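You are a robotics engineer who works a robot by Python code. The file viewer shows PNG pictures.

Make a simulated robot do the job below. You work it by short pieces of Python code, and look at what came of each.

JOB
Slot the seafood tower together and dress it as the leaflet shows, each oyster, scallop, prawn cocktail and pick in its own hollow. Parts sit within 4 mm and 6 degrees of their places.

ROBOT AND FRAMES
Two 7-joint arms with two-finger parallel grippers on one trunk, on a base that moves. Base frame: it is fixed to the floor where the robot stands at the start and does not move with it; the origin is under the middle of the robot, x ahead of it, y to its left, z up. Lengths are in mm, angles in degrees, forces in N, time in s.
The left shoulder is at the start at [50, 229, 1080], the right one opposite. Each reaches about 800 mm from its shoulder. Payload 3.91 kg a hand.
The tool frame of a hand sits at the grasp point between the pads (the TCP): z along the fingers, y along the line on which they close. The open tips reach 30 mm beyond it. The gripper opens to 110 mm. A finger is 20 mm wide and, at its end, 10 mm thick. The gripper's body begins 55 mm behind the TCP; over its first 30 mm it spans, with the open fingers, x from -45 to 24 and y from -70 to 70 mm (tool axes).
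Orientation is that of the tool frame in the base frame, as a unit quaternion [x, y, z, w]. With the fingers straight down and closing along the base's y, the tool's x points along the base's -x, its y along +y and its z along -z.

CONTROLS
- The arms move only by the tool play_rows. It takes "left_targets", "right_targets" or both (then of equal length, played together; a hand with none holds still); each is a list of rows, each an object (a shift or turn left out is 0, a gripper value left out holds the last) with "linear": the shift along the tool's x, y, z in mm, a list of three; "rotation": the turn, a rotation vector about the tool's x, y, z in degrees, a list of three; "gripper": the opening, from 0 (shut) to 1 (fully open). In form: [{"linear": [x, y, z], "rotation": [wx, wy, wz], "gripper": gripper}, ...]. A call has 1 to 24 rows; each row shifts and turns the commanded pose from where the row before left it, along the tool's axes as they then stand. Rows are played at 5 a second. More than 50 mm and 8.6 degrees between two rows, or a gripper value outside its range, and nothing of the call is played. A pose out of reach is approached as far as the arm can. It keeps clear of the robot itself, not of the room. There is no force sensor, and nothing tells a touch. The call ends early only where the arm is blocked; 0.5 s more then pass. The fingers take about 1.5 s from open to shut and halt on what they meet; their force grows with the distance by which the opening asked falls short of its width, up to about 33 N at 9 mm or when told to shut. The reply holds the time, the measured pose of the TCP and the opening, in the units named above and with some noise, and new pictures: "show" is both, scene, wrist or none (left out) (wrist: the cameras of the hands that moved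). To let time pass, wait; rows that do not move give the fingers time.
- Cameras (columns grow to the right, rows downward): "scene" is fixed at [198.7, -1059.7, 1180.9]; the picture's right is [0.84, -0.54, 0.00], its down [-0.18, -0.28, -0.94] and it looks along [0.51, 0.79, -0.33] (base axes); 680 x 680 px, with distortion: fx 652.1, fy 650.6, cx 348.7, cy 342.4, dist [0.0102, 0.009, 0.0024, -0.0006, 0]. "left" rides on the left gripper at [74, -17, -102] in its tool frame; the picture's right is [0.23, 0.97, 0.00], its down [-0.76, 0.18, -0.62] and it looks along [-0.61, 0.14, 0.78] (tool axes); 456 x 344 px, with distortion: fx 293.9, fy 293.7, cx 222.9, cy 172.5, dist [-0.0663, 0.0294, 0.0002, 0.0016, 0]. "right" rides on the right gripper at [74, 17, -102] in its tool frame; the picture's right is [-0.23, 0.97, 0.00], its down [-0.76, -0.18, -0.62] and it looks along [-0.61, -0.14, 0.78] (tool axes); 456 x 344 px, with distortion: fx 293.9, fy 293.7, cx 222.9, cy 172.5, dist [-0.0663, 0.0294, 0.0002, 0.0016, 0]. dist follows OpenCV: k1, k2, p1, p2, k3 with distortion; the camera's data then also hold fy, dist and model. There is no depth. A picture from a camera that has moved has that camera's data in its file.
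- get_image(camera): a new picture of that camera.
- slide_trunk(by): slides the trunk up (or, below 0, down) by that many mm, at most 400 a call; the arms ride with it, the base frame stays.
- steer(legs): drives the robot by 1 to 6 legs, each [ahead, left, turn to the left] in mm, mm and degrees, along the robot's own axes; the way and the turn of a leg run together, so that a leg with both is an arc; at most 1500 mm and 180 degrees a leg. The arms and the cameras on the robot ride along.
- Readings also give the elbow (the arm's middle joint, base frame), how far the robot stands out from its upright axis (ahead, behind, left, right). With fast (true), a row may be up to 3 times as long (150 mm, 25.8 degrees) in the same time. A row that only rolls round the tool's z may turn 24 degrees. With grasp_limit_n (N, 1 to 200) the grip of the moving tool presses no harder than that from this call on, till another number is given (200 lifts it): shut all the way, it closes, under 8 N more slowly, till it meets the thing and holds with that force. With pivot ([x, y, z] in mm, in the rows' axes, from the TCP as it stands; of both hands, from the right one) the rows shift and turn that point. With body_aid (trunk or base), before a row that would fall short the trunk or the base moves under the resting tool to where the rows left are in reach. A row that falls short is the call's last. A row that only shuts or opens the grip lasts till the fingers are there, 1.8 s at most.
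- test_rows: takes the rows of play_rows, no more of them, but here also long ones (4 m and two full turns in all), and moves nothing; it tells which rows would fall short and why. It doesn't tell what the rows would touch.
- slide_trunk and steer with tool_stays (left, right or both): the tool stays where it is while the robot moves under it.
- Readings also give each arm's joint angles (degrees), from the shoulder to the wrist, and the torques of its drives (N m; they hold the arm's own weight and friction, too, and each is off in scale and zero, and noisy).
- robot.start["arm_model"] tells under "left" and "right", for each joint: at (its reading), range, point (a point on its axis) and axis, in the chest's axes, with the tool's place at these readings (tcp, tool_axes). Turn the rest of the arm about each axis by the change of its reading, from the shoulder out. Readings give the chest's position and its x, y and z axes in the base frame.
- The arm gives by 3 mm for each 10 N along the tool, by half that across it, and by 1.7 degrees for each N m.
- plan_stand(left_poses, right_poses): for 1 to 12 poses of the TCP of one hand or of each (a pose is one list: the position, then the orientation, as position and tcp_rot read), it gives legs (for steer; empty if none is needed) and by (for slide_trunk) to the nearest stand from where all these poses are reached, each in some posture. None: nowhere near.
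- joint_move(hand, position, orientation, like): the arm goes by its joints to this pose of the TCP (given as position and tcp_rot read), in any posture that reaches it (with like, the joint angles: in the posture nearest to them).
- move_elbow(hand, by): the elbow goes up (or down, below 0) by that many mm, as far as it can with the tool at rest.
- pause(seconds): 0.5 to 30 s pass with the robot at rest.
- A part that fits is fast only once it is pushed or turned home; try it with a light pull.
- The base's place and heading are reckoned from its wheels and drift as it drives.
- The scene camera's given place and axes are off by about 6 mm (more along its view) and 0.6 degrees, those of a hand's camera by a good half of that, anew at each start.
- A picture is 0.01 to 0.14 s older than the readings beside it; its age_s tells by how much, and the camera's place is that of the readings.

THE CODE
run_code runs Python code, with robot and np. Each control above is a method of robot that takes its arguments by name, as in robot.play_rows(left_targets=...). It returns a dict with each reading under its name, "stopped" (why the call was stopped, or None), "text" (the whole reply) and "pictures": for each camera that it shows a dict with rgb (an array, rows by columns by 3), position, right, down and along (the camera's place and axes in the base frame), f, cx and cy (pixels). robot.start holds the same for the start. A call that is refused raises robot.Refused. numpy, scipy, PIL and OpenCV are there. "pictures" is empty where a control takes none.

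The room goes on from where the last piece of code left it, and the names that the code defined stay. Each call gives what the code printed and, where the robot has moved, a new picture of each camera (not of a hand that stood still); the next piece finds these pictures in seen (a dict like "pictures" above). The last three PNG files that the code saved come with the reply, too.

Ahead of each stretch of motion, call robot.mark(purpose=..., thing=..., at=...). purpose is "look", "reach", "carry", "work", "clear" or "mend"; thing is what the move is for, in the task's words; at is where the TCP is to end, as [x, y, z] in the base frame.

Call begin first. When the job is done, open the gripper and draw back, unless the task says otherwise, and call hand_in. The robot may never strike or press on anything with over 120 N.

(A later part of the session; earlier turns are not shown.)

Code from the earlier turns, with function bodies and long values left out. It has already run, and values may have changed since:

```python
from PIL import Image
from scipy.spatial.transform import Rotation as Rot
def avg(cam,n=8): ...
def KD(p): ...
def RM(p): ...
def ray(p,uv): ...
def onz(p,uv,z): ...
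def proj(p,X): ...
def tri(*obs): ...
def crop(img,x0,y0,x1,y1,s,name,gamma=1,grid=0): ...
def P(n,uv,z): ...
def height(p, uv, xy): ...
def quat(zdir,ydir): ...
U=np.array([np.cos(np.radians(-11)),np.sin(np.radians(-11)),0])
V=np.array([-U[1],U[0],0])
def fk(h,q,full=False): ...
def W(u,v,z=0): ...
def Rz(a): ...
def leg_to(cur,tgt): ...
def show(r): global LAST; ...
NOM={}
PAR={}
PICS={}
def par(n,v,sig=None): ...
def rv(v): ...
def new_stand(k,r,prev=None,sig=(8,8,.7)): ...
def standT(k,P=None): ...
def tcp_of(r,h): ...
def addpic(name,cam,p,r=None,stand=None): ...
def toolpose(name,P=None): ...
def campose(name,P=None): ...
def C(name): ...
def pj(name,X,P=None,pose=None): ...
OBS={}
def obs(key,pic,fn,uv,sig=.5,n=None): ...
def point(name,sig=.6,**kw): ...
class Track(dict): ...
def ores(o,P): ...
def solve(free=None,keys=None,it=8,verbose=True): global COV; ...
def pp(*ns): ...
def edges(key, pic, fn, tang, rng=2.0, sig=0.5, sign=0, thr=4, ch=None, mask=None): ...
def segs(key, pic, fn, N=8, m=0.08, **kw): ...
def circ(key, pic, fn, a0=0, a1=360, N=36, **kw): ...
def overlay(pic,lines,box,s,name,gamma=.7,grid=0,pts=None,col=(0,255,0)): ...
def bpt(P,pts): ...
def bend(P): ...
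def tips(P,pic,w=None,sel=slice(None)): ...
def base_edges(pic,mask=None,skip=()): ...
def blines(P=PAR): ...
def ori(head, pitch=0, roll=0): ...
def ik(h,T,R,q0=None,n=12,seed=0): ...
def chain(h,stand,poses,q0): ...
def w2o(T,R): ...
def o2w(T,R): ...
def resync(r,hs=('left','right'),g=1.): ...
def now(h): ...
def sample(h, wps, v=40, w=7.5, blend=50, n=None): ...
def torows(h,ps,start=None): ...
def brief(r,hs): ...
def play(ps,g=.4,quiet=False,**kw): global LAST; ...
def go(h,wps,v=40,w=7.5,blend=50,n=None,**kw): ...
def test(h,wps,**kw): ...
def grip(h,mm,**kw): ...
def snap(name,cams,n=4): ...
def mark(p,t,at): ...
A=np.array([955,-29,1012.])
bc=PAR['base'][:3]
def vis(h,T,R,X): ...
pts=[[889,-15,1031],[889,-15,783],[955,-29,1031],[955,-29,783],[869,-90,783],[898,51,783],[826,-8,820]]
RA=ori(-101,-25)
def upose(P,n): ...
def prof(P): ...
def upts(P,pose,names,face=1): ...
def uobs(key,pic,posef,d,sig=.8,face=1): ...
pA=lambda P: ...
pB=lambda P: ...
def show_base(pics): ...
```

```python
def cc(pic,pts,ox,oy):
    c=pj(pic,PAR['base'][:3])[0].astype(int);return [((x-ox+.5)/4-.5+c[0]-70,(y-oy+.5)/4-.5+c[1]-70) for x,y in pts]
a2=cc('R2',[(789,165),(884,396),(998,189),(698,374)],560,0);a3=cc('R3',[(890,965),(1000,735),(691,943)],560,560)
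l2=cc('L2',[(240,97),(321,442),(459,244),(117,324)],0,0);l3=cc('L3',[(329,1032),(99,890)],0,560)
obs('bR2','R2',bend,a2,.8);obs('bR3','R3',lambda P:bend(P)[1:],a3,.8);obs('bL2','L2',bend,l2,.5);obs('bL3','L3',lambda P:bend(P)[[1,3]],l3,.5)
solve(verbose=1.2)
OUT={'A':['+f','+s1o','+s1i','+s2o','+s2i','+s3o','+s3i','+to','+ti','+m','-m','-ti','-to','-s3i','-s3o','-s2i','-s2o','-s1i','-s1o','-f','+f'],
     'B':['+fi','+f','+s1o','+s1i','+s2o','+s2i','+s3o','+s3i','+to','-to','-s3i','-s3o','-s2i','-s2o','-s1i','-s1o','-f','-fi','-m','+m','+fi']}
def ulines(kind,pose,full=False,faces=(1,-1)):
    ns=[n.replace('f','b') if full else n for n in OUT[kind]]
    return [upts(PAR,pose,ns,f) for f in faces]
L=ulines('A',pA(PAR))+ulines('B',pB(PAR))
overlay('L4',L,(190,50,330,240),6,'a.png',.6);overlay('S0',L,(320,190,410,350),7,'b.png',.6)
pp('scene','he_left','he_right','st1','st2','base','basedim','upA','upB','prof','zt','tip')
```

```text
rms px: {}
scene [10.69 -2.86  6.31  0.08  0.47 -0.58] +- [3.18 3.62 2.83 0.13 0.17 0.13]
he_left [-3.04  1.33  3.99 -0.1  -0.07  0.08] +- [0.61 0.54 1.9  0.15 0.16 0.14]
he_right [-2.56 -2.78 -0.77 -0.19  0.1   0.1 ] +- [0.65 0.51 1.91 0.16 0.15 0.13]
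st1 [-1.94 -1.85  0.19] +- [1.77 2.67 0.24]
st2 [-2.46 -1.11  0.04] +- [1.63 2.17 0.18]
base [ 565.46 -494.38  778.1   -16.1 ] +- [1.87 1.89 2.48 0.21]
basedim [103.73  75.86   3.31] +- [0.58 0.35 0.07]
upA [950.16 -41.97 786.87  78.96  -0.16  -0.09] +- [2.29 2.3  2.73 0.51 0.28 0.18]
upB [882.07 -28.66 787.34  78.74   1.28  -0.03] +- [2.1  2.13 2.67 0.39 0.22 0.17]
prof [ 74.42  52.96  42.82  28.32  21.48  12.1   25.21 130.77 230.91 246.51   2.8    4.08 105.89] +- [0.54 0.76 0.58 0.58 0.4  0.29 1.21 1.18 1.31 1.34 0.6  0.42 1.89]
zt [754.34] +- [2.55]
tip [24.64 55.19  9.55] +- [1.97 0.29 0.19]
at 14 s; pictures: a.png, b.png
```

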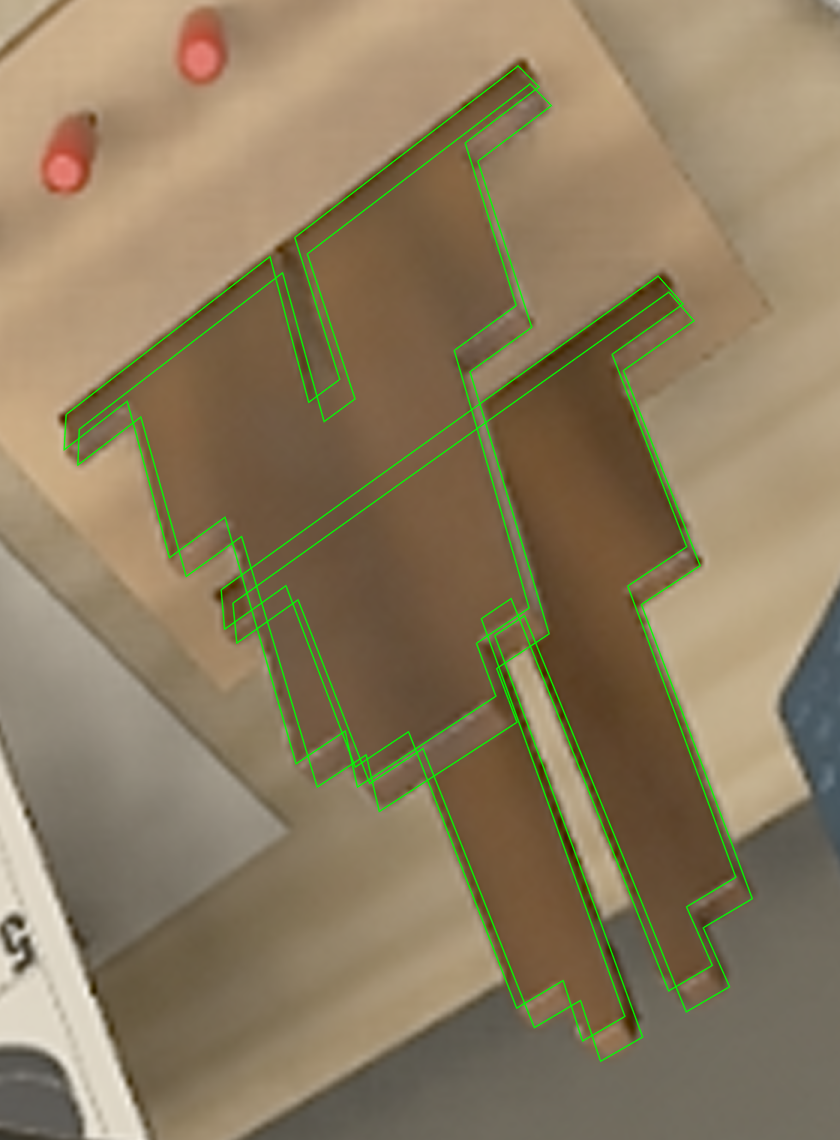

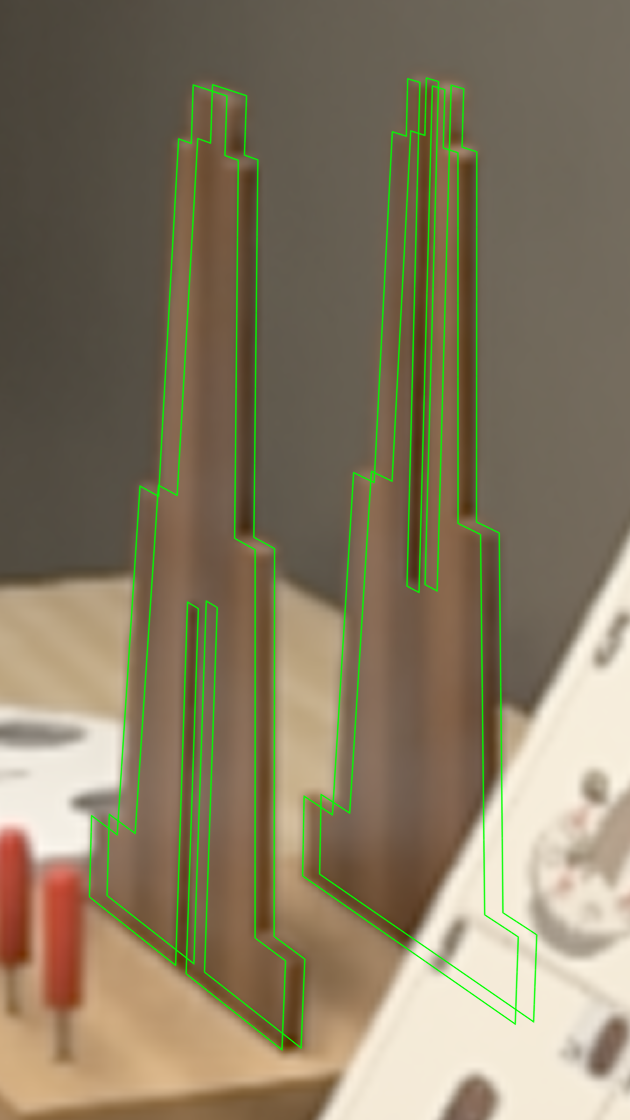

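```python
T,R=pA(PAR);A=T+R@[0,0,224];RA=ori(PAR['upA'][3]-180,-25);print(A)
mark('reach','first upright',A)
go('left',[(A-RA[:,2]*105+[-25,5,10],None,None)][:0]+[(A-RA[:,2]*75,RA,.45)],v=35)
snap('5',['left'])
L=ulines('A',pA(PAR))+ulines('B',pB(PAR))
overlay('L5',L,(80,20,300,240),5,'a.png',.6,grid=10);crop(PICS['L5'],80,20,300,240,5,'b.png',.6,grid=10)
```

```text
[ 949.48  -42.21 1010.87]
t 15.3 stopped None
left world [ 942.33  -74.42 1077.1 ] meas-cmd [-1.09 -1.1  -1.74] [0.12 0.09 0.14] w 49.2 
  q [84.2, 56.3, -83.7, 41.6, 62.8, -95.8, -74.3] elbow [654.2, -31.9, 1257.7] 
  tq [13.46, 1.39, 3.56, -0.22, -0.29, 0.36, -0.15] chest [159.3, -222.4, 1274.7]
L5 cam-tcp [ 2.81  0.84 -0.79] [-0.05 -0.06  0.1 ]
at 15 s; pictures: scene, left, a.png, b.png
```

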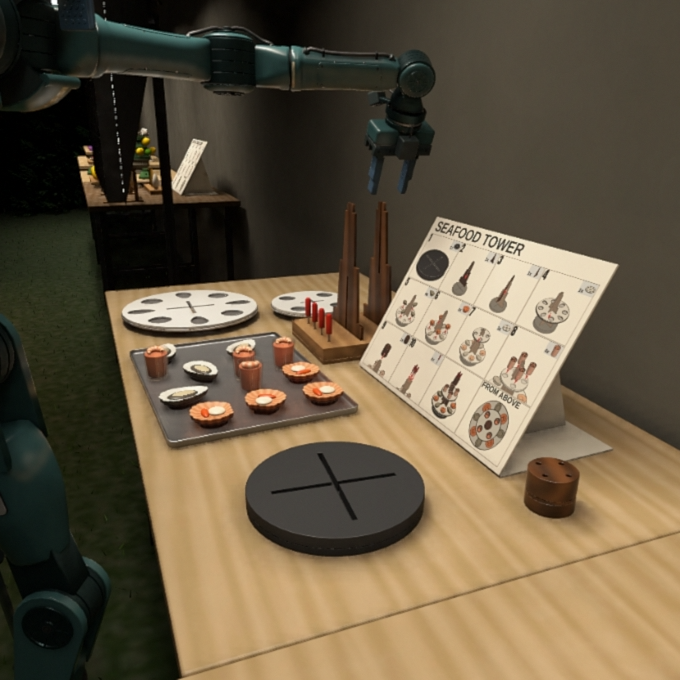

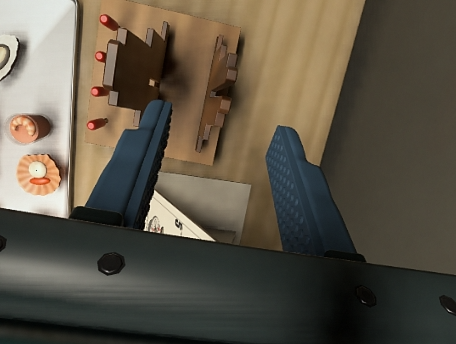

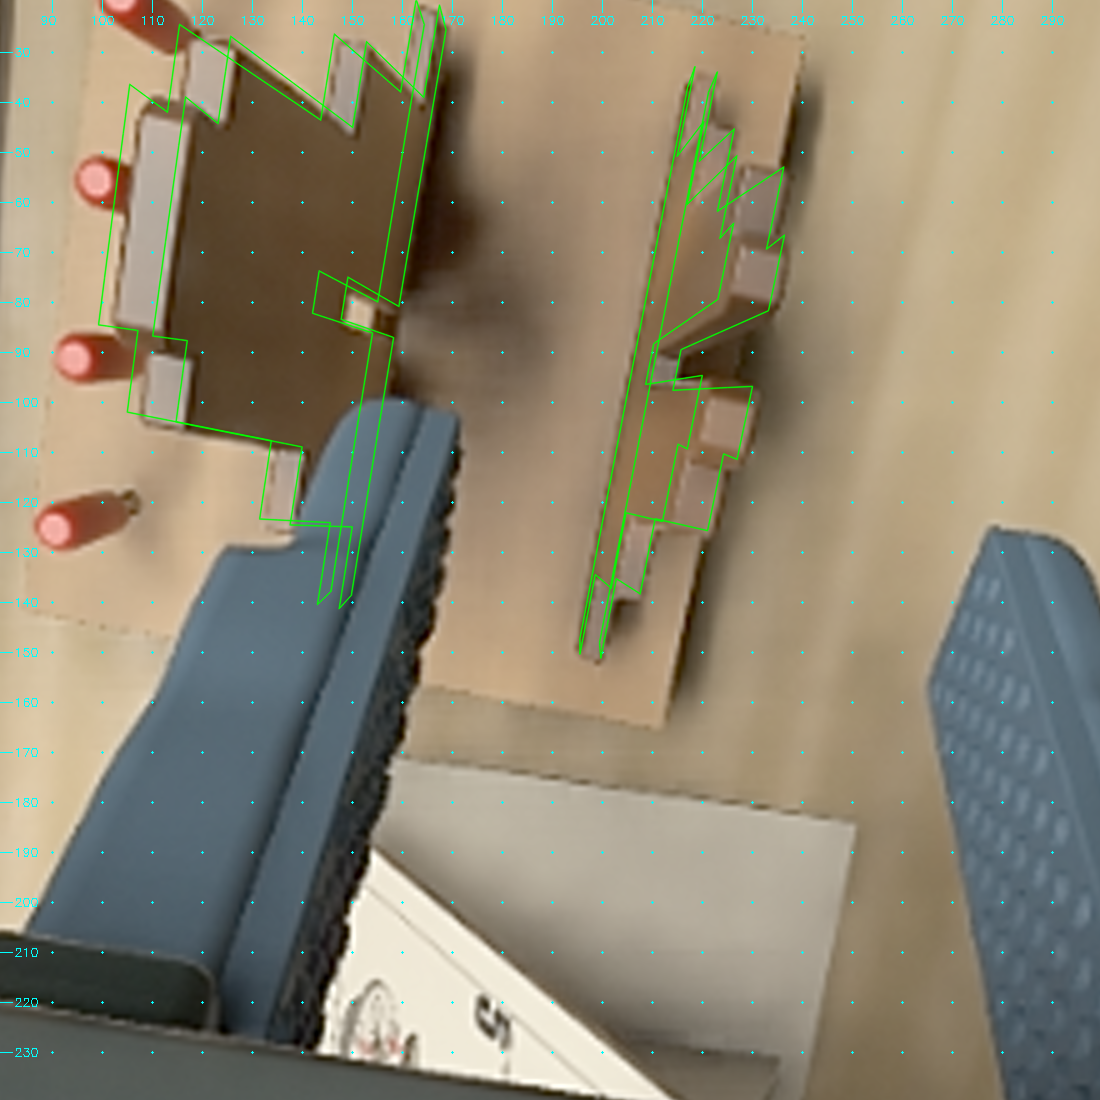

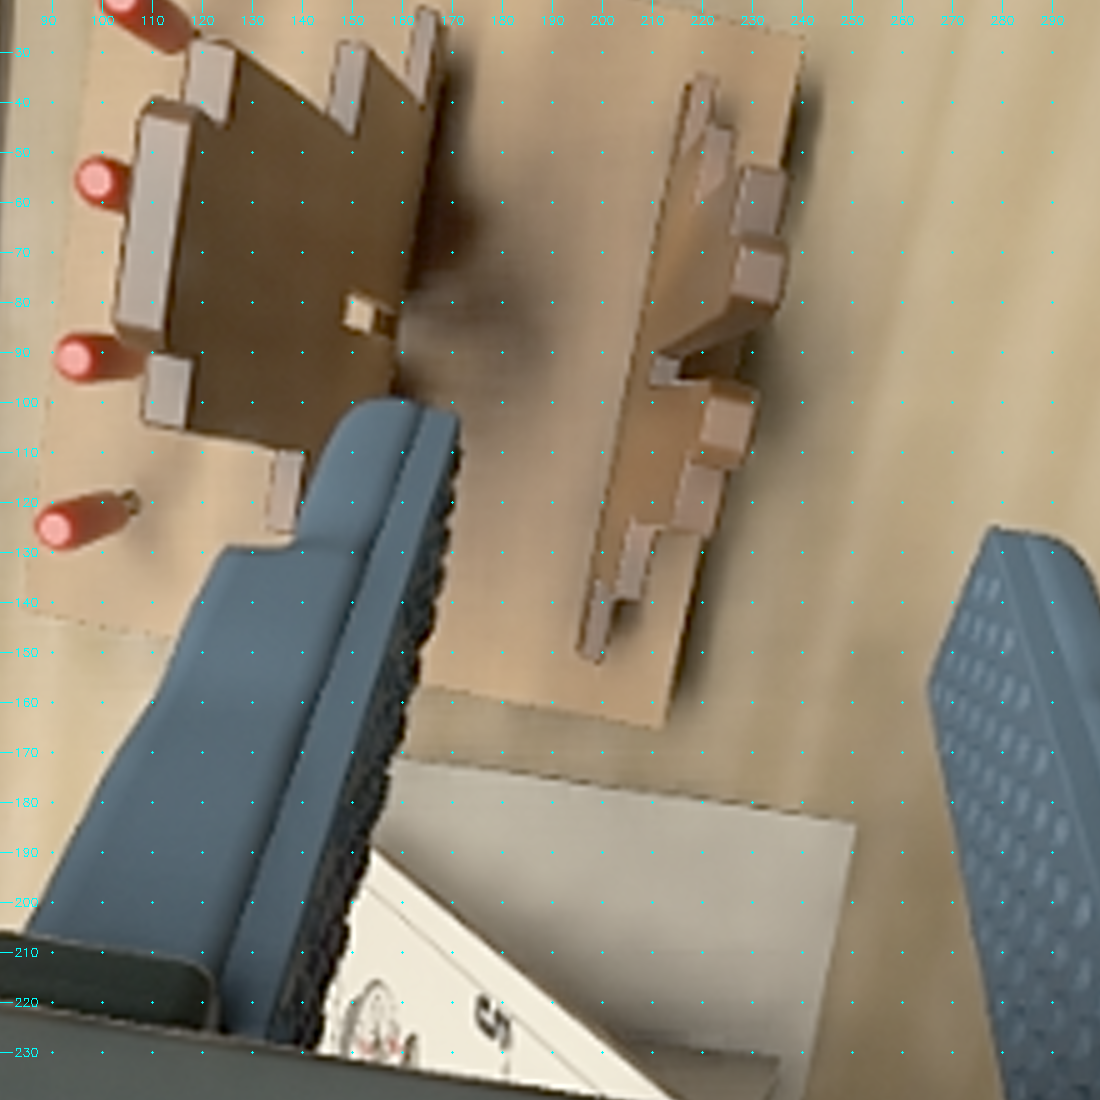

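```python
dA={'+s1o':((217.5,34.3),(222.5,35)),'+s2o':((221,44.3),(226.3,45.3)),'+s3o':((228.3,53),(236.7,53.7)),'+to':((227.3,68.7),(236.5,70)),'+ti':((225.5,79),(234.3,80.7)),'-ti':((221.3,98.3),(230.3,99.5)),'-to':((219.3,109),(228.3,110.7)),'-s3o':((214,125),(222.3,126.7)),'-s2o':((202.5,138.3),(208,139.3)),'-s1o':((195.5,150.5),(199.7,151.5))}
dB={'+s1o':((163.3,21),(167,21.7)),'+s2o':((147.3,27.3),(153,28.3)),'+s3o':((118,27),(126.7,28.3)),'+to':((108,42),(117.3,43)),'-to':((102.7,84),(112,85.3)),'-s3o':((107.7,103.5),(116.5,104.7)),'-s2o':((132.5,125),(138.3,126))}
for nm,d,pf in(('A5',dA,pA),('B5',dB,pB)):
    uobs(nm+'f','L5',pf,{k:v[0] for k,v in d.items()},face=1);uobs(nm+'r','L5',pf,{k:v[1] for k,v in d.items()},face=-1)
point('pk1',L5=(98.5,55.7));point('pk2',L5=(94,91));point('pk3',L5=(90,125));point('rk1',L5=(84,141.7),sig=1)
point('rk3',L4=(318,101.5),L5=(240.3,26.7));point('rk4',L4=(227,164.3),L5=(212.3,165));point('sc4',L5=(39,169.5),sig=1)
solve(verbose=1.2);pp('scene','he_left','st2','base','upA','upB','prof','zt','tip','p_L5','p_L4')
T,R=pA(PAR);A=T+R@[0,0,224];RA=ori(PAR['upA'][3]-180,-25);print(A)
e=PAR['p_L5'];print('tool by fit',toolpose('L5')[0],'cmd',now('left')[0])
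```

```text
rms px: {}
scene [10.83 -2.71  6.26  0.02  0.48 -0.52] +- [3.14 3.56 2.68 0.12 0.16 0.13]
he_left [-3.12  1.37  4.37 -0.07 -0.09  0.1 ] +- [0.58 0.47 1.64 0.12 0.13 0.13]
st2 [-2.49 -1.    0.05] +- [1.6  2.14 0.18]
base [ 565.38 -494.46  777.35  -16.14] +- [1.8  1.83 2.26 0.21]
upA [949.85 -41.99 785.74  79.16   0.06  -0.08] +- [1.84 2.17 2.39 0.32 0.18 0.14]
upB [882.02 -28.74 785.99  78.9    1.4   -0.02] +- [1.75 2.03 2.32 0.31 0.16 0.14]
prof [ 74.17  53.1   43.33  28.43  21.49  11.11  25.06 130.68 230.61 246.18   2.5    4.94 105.75] +- [0.41 0.74 0.29 0.58 0.19 0.15 1.2  1.16 1.24 1.26 0.09 0.2  1.87]
zt [753.65] +- [2.35]
tip [25.03 55.18  9.54] +- [1.67 0.29 0.19]
p_L5 [-0.24  0.16  0.15  0.03 -0.03 -0.05] +- [0.53 0.52 0.54 0.09 0.09 0.09]
p_L4 [ 0.29 -0.15  0.06 -0.08 -0.    0.04] +- [0.51 0.51 0.54 0.08 0.09 0.09]
[ 950.04  -42.35 1009.74]
tool by fit [ 942.66  -73.04 1078.21] cmd [ 942.93  -73.54 1078.14]
at 15 s; pictures: none, as the robot has not moved
```

```python
test('left',[(A,RA),(A+[0,0,60],RA),(A-U*30+[0,0,290],RA),(A-U*150+[0,0,290]-V*40,RA),(bc+[0,0,330],ori(-106,-25))])
go('left',[(A,RA,.25)],v=25)
r=grip('left',0)
snap('6',['left','scene'])
```

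```text
28 rows: left hand would fall short: row 10, 11, 12, 13, 14 (row 10: joint 2, 6 at its end (1 is at the shoulder); short by 49.0 mm and 0.0 degrees; another posture of the arm reaches the last pose; with body_aid the robot looks for a place from which the rows are in reach)
t 16.8 stopped None
left world [ 950.75  -41.9  1010.8 ] meas-cmd [0.71 0.46 1.06] [-0.04  0.1  -0.06] w 26.9 
  q [76.0, 54.3, -82.3, 32.2, 64.1, -85.7, -78.3] elbow [654.9, -36.8, 1229.4] 
  tq [12.57, 3.6, 2.54, -0.74, -0.34, 0.35, -0.17] chest [159.3, -222.6, 1274.7]
t 17.5 stopped None
left world [ 950.45  -41.5  1010.7 ] meas-cmd [0.13 0.67 0.54] [-0.02  0.1  -0.19] w 6.0 
  q [76.0, 54.2, -82.3, 31.9, 64.2, -85.8, -78.5] elbow [652.9, -37.3, 1232.2] 
  tq [13.23, 2.68, 2.21, -1.22, -0.3, 0.38, -0.08] chest [159.3, -222.6, 1274.7]
L6 cam-tcp [ 0.53  0.43 -0.6 ] [ 0.17  0.01 -0.07]
at 18 s; pictures: scene, left
```

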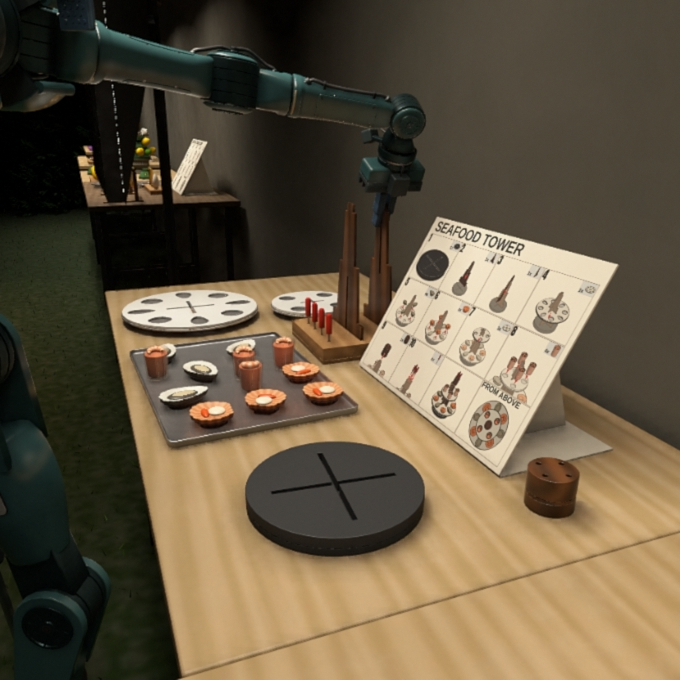

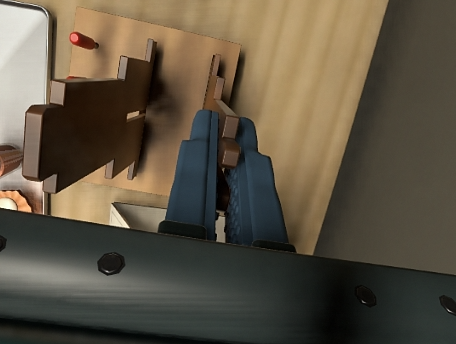

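```python
c=C('S0');p1,p2=PAR['leafd'],PAR['leafc'];print(p1,p2,p1@U,p1@V,p2@U,p2@V)
ax=(p1-p2)/np.linalg.norm(p1-p2)
for uv,p in(((436.8,216.3),p1),((618,264),p2)):
    d=ray(c,uv)[0];t=((p-c['position'])@ax)/(d@ax);X=c['position']+t*d;print('top',X,X@U,X@V)
print('A',A@U,A@V,'Btop',(pB(PAR)[0]+pB(PAR)[1]@[0,0,246])@U)
bc=PAR['base'][:3].copy();RA2=ori(PAR['base'][3]-90,-25)
for dz in(170,200,230):
    wps=[(A+[0,0,70],RA),(A-U*35+[0,0,dz],RA),(A-U*40-V*140+[0,0,dz],RA),(A-U*170-V*250+[0,0,dz-20],RA),(bc+[0,0,290],RA2)]
    test('left',wps)
crop(PICS['L6'],170,40,300,240,6,'a.png',.6,grid=10)
```

```text
[ 832.79 -147.62  757.66] [ 767.72 -562.01  757.45] 845.658947290039 13.994671415742804 860.8483200044834 -405.19641040705335
top [ 978.49 -170.63 1018.45] 993.0707661937183 19.205783925165356
top [ 914.69 -585.22 1018.34] 1009.5459322493462 -399.9387564653174
A 940.6618077953316 139.69900924377944 Btop 877.3017770603535
21 rows: every row is in reach
22 rows: every row is in reach
23 rows: every row is in reach
at 18 s; pictures: scene, a.png
```

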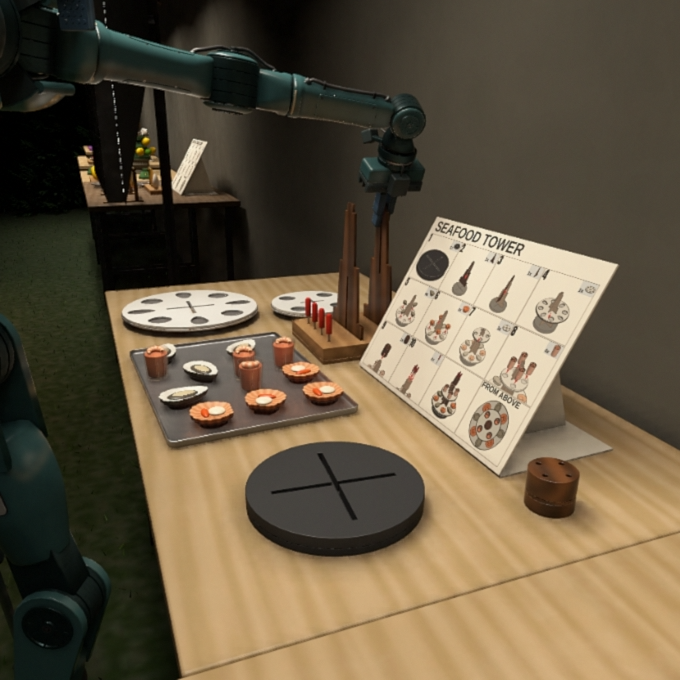

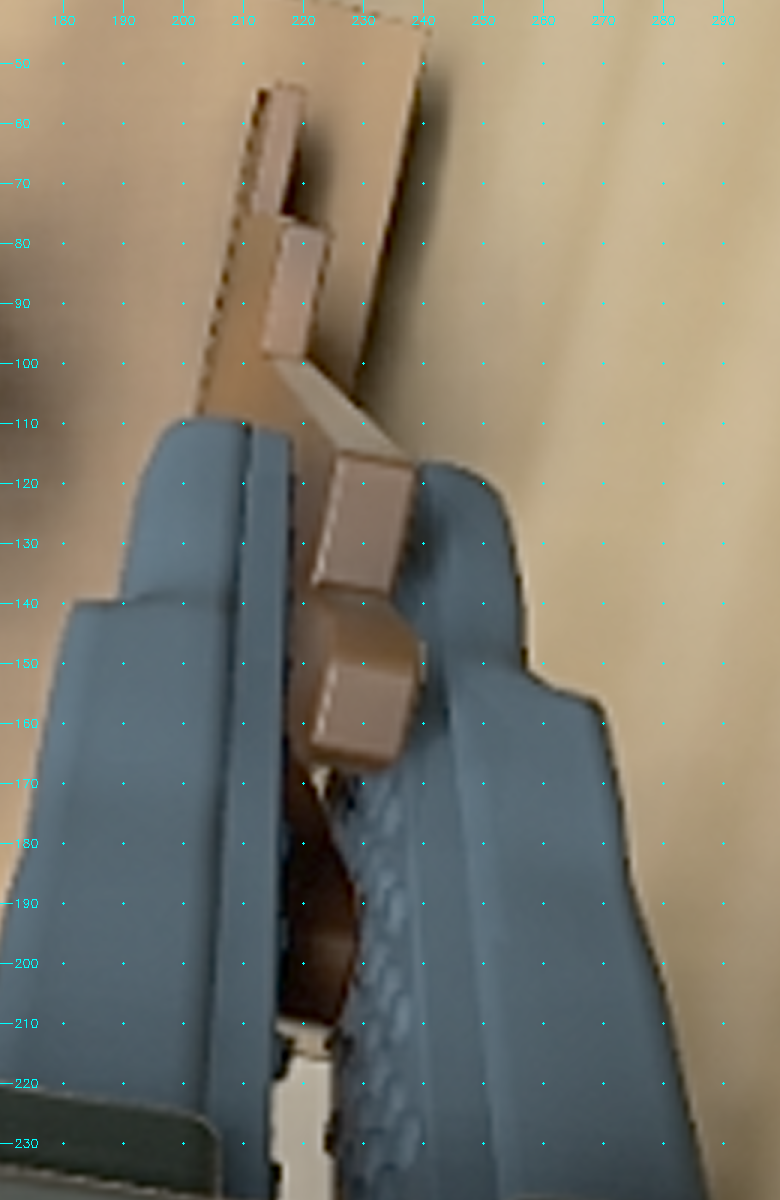

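```python
mark('carry','first upright',bc+[0,0,215])
GA=(RA.T@(pA(PAR)[0]-A),RA.T@pA(PAR)[1])
wps=[(A+[0,0,60],RA),(A-U*28+[0,0,185],RA),(A-U*32-V*160+[0,0,190],RA),(A-U*170-V*290+[0,0,160],RA),(bc+[0,0,285],RA2)]
go('left',wps,v=[20,35,38,40,35],blend=35)
snap('7',['left','scene','right'])
crop(PICS['S7'],240,230,440,560,4,'a.png',.6,grid=10);crop(PICS['L7'],150,30,300,240,6,'b.png',.6,grid=10)
```

```text
t 23.4 stopped None
left world [ 566.55 -494.74 1059.9 ] meas-cmd [ 1.17 -0.28 -2.45] [-0.14 -0.29  0.31] w 5.7 
  q [96.5, 6.4, -109.1, 69.1, 101.2, -100.2, -3.5] elbow [587.9, -285.5, 1306.1] 
  tq [16.55, 0.72, 4.67, -1.39, 0.03, -0.09, -0.1] chest [159.6, -222.4, 1275.2]
L7 cam-tcp [ 0.9   0.31 -0.02] [-0.07 -0.04  0.03]
R7 cam-tcp [-0.3  -0.64  0.86] [ 0.09  0.07 -0.06]
at 23 s; pictures: scene, left, a.png, b.png
```

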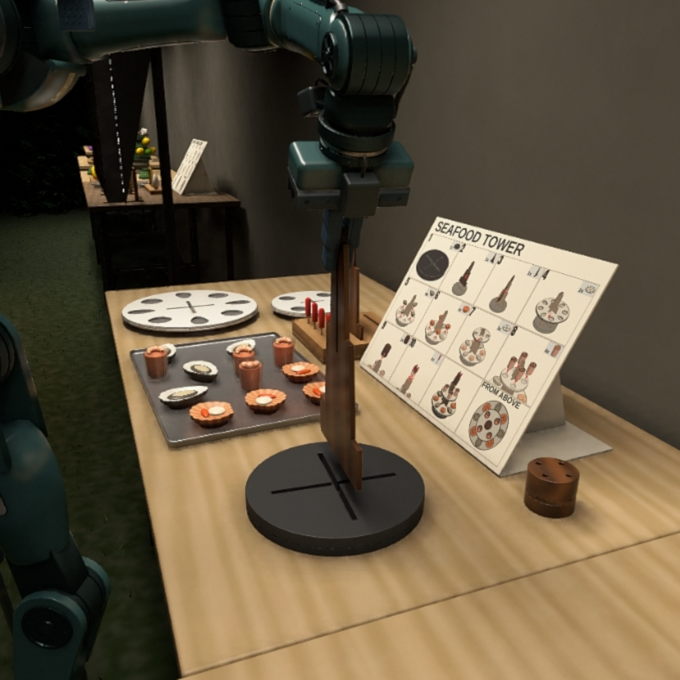

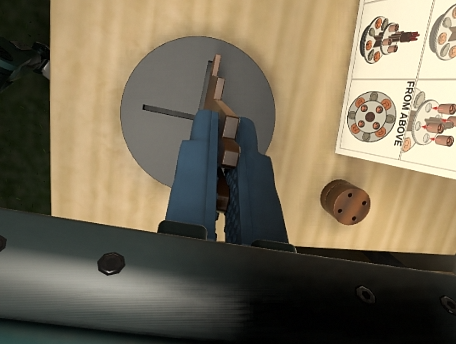

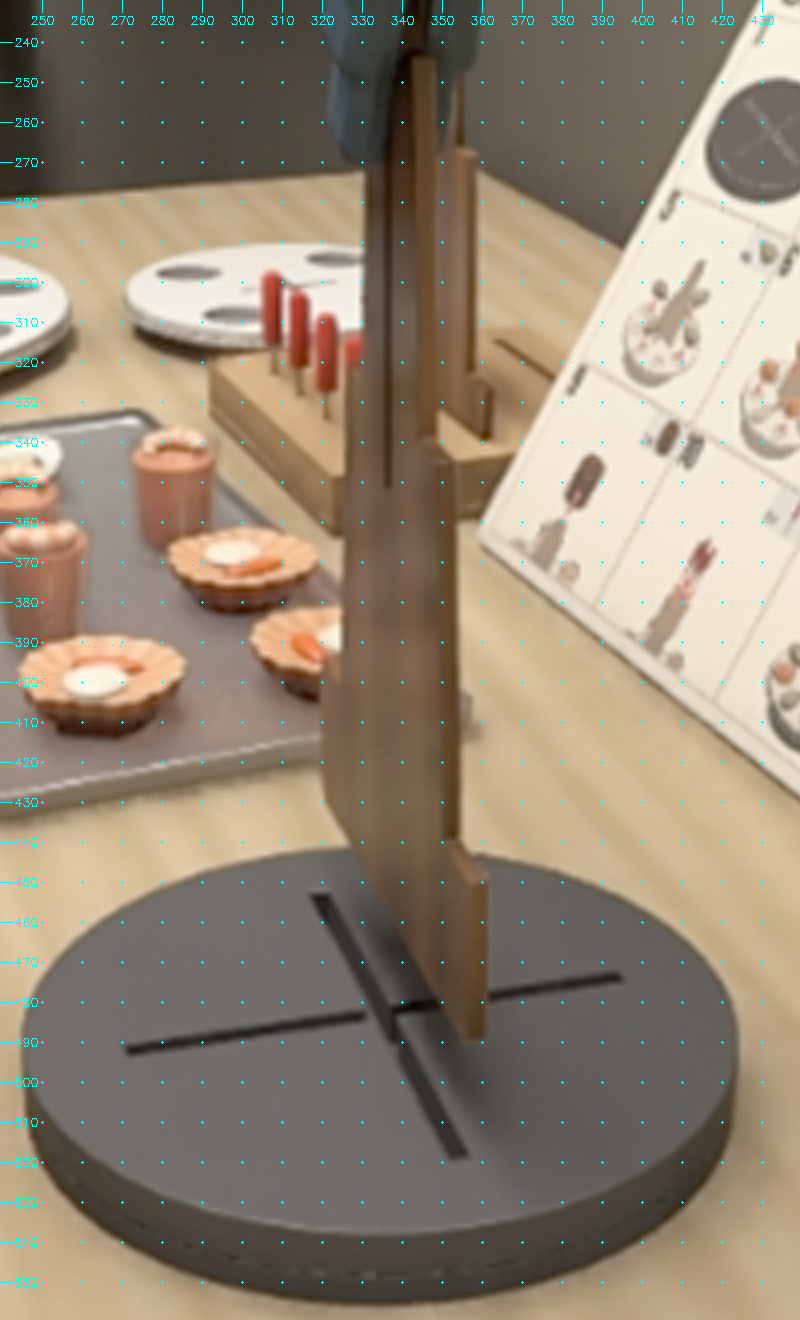

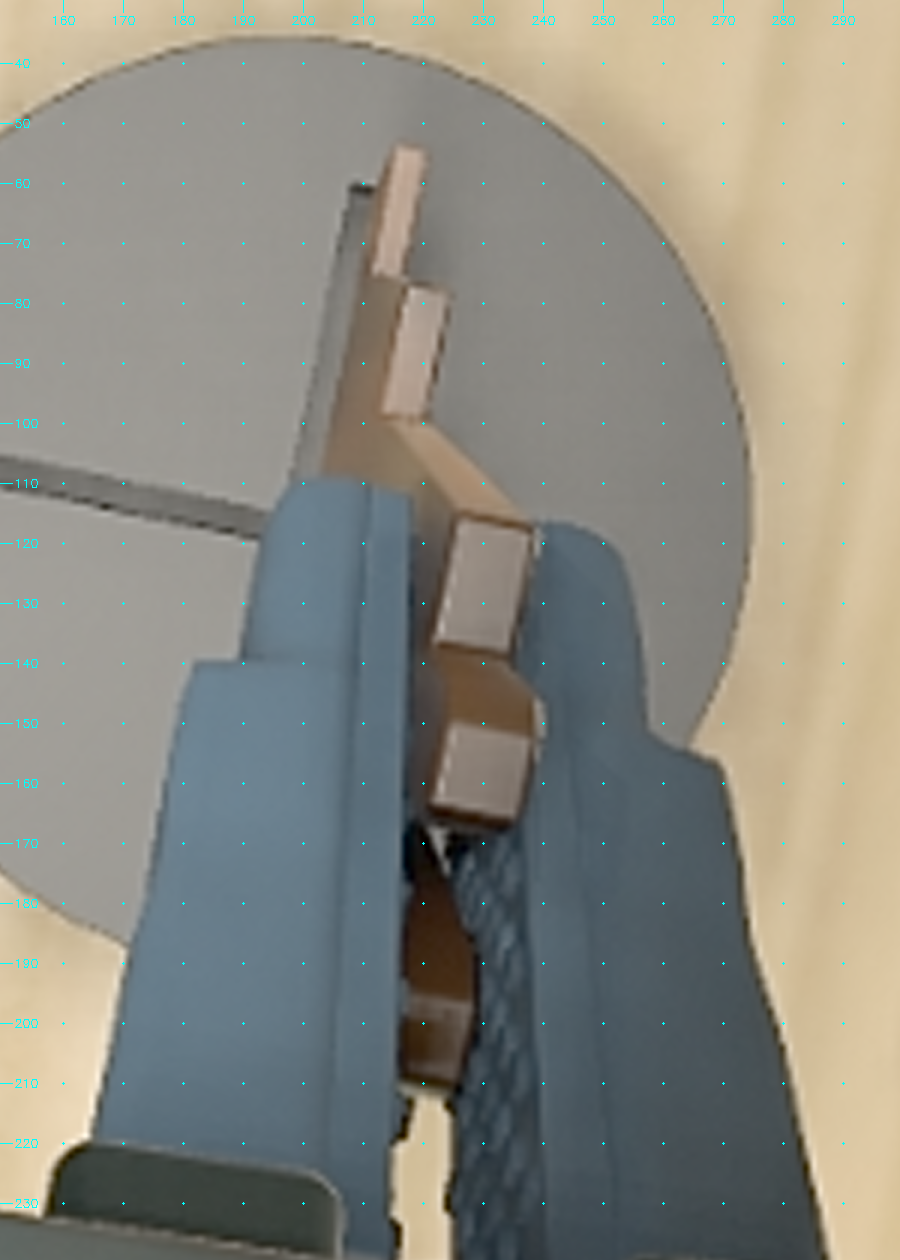

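```python
G0={'A':GA}
par('gA',np.zeros(6),[3,1,3,1,1,1])
def ginhand(k,P=None):
    P=P or PAR;e=P['g'+k];t,R=G0[k];return t+R@e[:3],R@rv(e[3:])
def held(k,pic):
    def f(P):
        T,R=toolpose(pic,P);t,r=ginhand(k,P);return T+R@t,R@r
    return f
hA=held('A','L7')
uobs('A7f','S7',hA,{'-b':(355.7,489.3),'-s1o':(357,449.7),'-s1i':(350,440),'+b':(320.3,428),'+s1o':(320.5,394),'-s2o':(348.7,345),'-s3o':(343.3,243.7)},1)
uobs('A7r','S7',hA,{'-b':(360.3,489),'-s1o':(361.5,449),'-s2o':(353,344.5),'-s3o':(347.7,243.5)},1,face=-1)
dL={'+s1o':((215,53.5),(220.3,54)),'+s2o':((217,76.7),(224,77.5)),'+s2i':((213.3,98.3),(220.3,99.3)),'+s3o':((225.7,115),(238.3,116.7)),'+s3i':((221.7,136.3),(234.5,138)),'+to':((224.3,150),(238.3,151.7)),'+ti':((221.3,163.7),(235.3,165.7))}
uobs('A7Lf','L7',hA,{k:v[0] for k,v in dL.items()},.7,1);uobs('A7Lr','L7',hA,{k:v[1] for k,v in dL.items()},.7,-1)
obs('b7','L7',lambda P:bpt(P,[[-P['basedim'][2],P['basedim'][1],0],[-P['basedim'][1],0,0]]),[(207.8,60),(142.5,107.5)],.7)
solve(verbose=1.2);pp('gA','dep','prof','base','p_L7','he_left')
def rel_base(T,R,z=0):
    b=PAR['base'];Rb=Rz(b[3]+90);o=T+R@[0,0,z];return Rb.T@(o-b[:3]),Rot.from_matrix(Rb.T@R).as_rotvec(degrees=True)
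print('bottom rel slot (along, across(+=-u), up)',rel_base(*hA(PAR),-PAR['dep'][0]))
L=ulines('A',hA(PAR),True)+blines()
overlay('S7',L,(290,330,400,530),6,'a.png',.6);overlay('L7',L,(110,25,290,200),6,'b.png',.6);overlay('R7',L,(320,0,456,150),7,'c.png',.6)
```

```text
rms px: {'A7Lf': 1.47, 'A7Lr': 1.52}
gA [-1.79  0.01 -2.56  0.03  0.01  0.14] +- [0.84 0.53 1.77 0.14 0.18 0.3 ]
dep [21.24] +- [1.3]
prof [ 74.09  52.84  43.28  28.06  21.46  11.11  25.62 130.54 230.53 246.18   2.5    5.1  105.64] +- [0.36 0.7  0.25 0.35 0.16 0.14 1.04 1.05 1.13 1.15 0.06 0.16 1.84]
base [ 564.95 -494.91  777.04  -16.11] +- [1.71 1.73 1.77 0.2 ]
p_L7 [ 0.34  0.14  0.14  0.03 -0.02 -0.03] +- [0.54 0.55 0.57 0.09 0.09 0.1 ]
he_left [-3.    1.52  4.15 -0.   -0.15  0.14] +- [0.58 0.44 1.39 0.11 0.12 0.12]
bottom rel slot (along, across(+=-u), up) (array([-0.41, -3.87, 35.4 ]), array([-0.26, -0.03,  0.4 ]))
at 23 s; pictures: a.png, b.png, c.png
```

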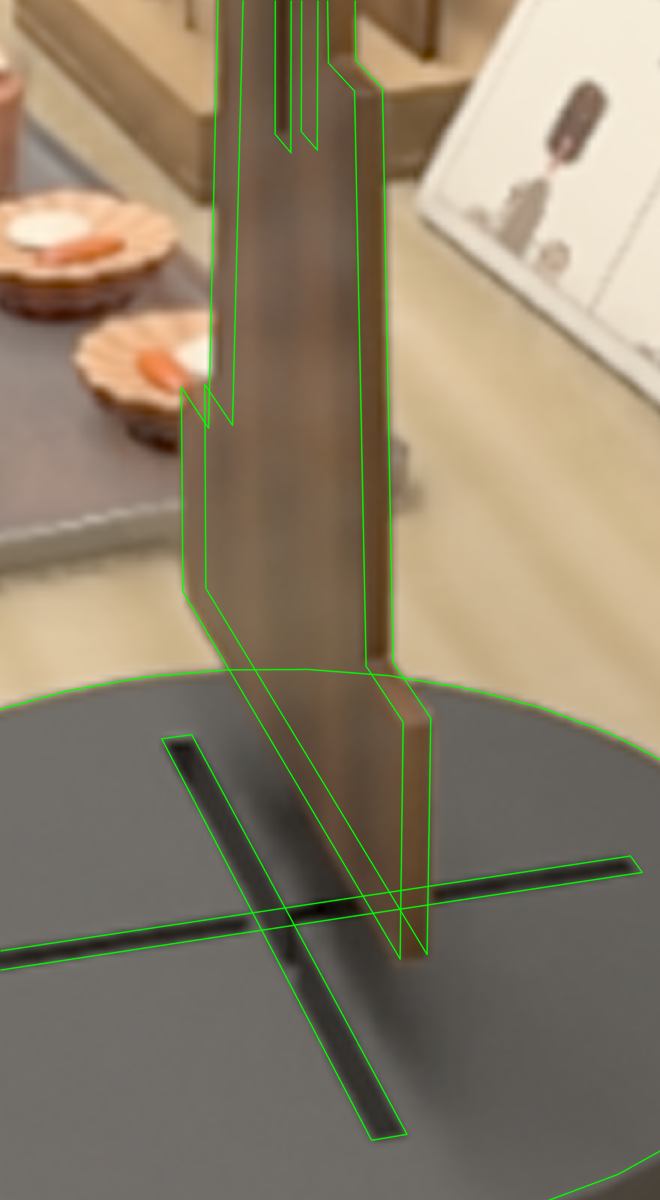

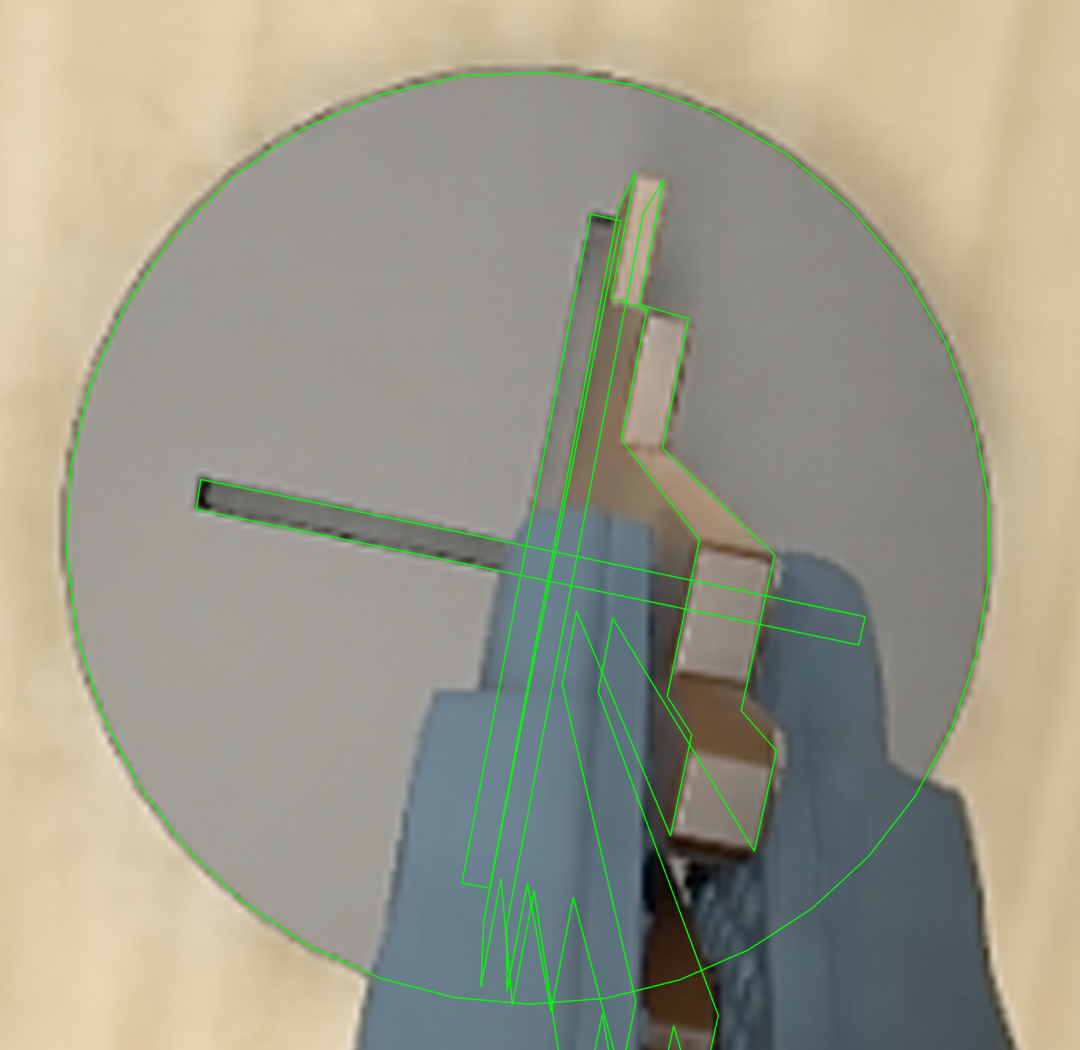

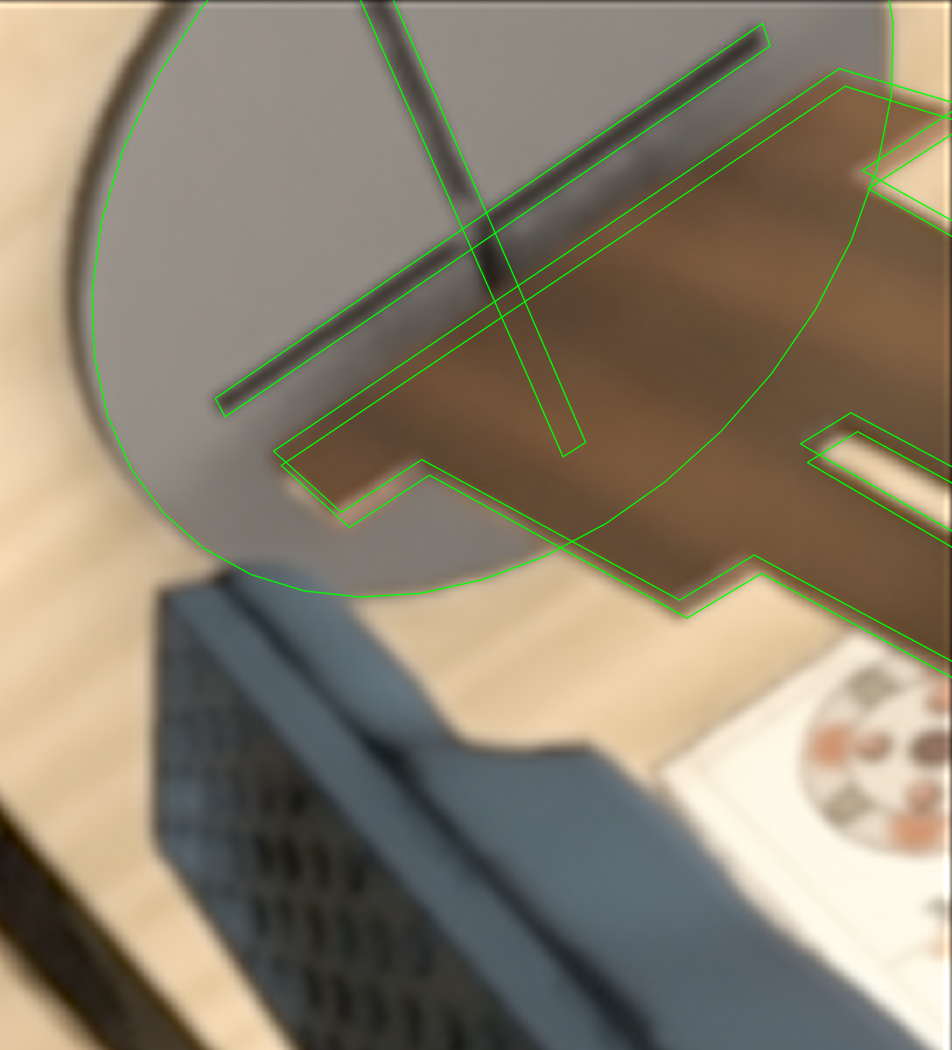

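```python
par('w3b',[12.5],[3])
_prof=prof
def prof(P):
    d=_prof(P);d['s3i']=(P['w3b'][0],d['s3i'][1]);return d
solve(verbose=1.2);pp('w3b','gA','dep')
def to_obj(h,pic,objpose,target):
    # tool command (world) that takes the held object from objpose (at picture pic) to target
    T,R=now(h);To,Ro=objpose;Tt,Rt=target;D=Rt@Ro.T
    return Tt+D@(T-To),D@R
def slotpose(k,up): b=PAR['base'];return b[:3]+[0,0,up+PAR['dep'][0]],Rz(b[3]+k)
print(rel_base(*hA(PAR),-PAR['dep'][0]))
T,R=to_obj('left','L7',hA(PAR),slotpose(90,5))
go('left',[(T,R)],v=12,g=0)
snap('8',['left','scene','right'])
hA=held('A','L8');L=ulines('A',hA(PAR),True)+blines();print(rel_base(*hA(PAR),-PAR['dep'][0]))
overlay('S8',L,(295,400,385,530),8,'a.png',.6);overlay('L8',L,(170,30,260,130),10,'b.png',.6);crop(PICS['S8'],295,400,385,530,8,'c.png',.6)
```

```text
rms px: {}
w3b [13.14] +- [0.21]
gA [-1.91  0.02 -2.28  0.02 -0.    0.14] +- [0.84 0.53 1.77 0.14 0.18 0.3 ]
dep [21.24] +- [1.3]
(array([-0.5 , -3.83, 35.47]), array([-0.27, -0.04,  0.4 ]))
t 24.5 stopped None
left world [ 564.29 -493.78 1029.9 ] meas-cmd [ 0.16 -0.47 -1.  ] [ 0.24  0.06 -0.06] w 5.7 
  q [94.7, 5.7, -111.5, 68.5, 101.1, -97.4, -4.0] elbow [586.0, -285.7, 1286.4] 
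  tq [16.24, -0.11, 4.47, -1.99, 0.01, -0.12, -0.12] chest [157.9, -221.2, 1270.9]
L8 cam-tcp [ 0.86  1.64 -0.75] [-0.01 -0.14  0.04]
R8 cam-tcp [-0.22 -0.85  0.76] [ 0.07  0.07 -0.06]
(array([-0.12,  1.61,  5.7 ]), array([ 0.36, -0.17, -0.21]))
at 25 s; pictures: scene, left, a.png, b.png, c.png
```

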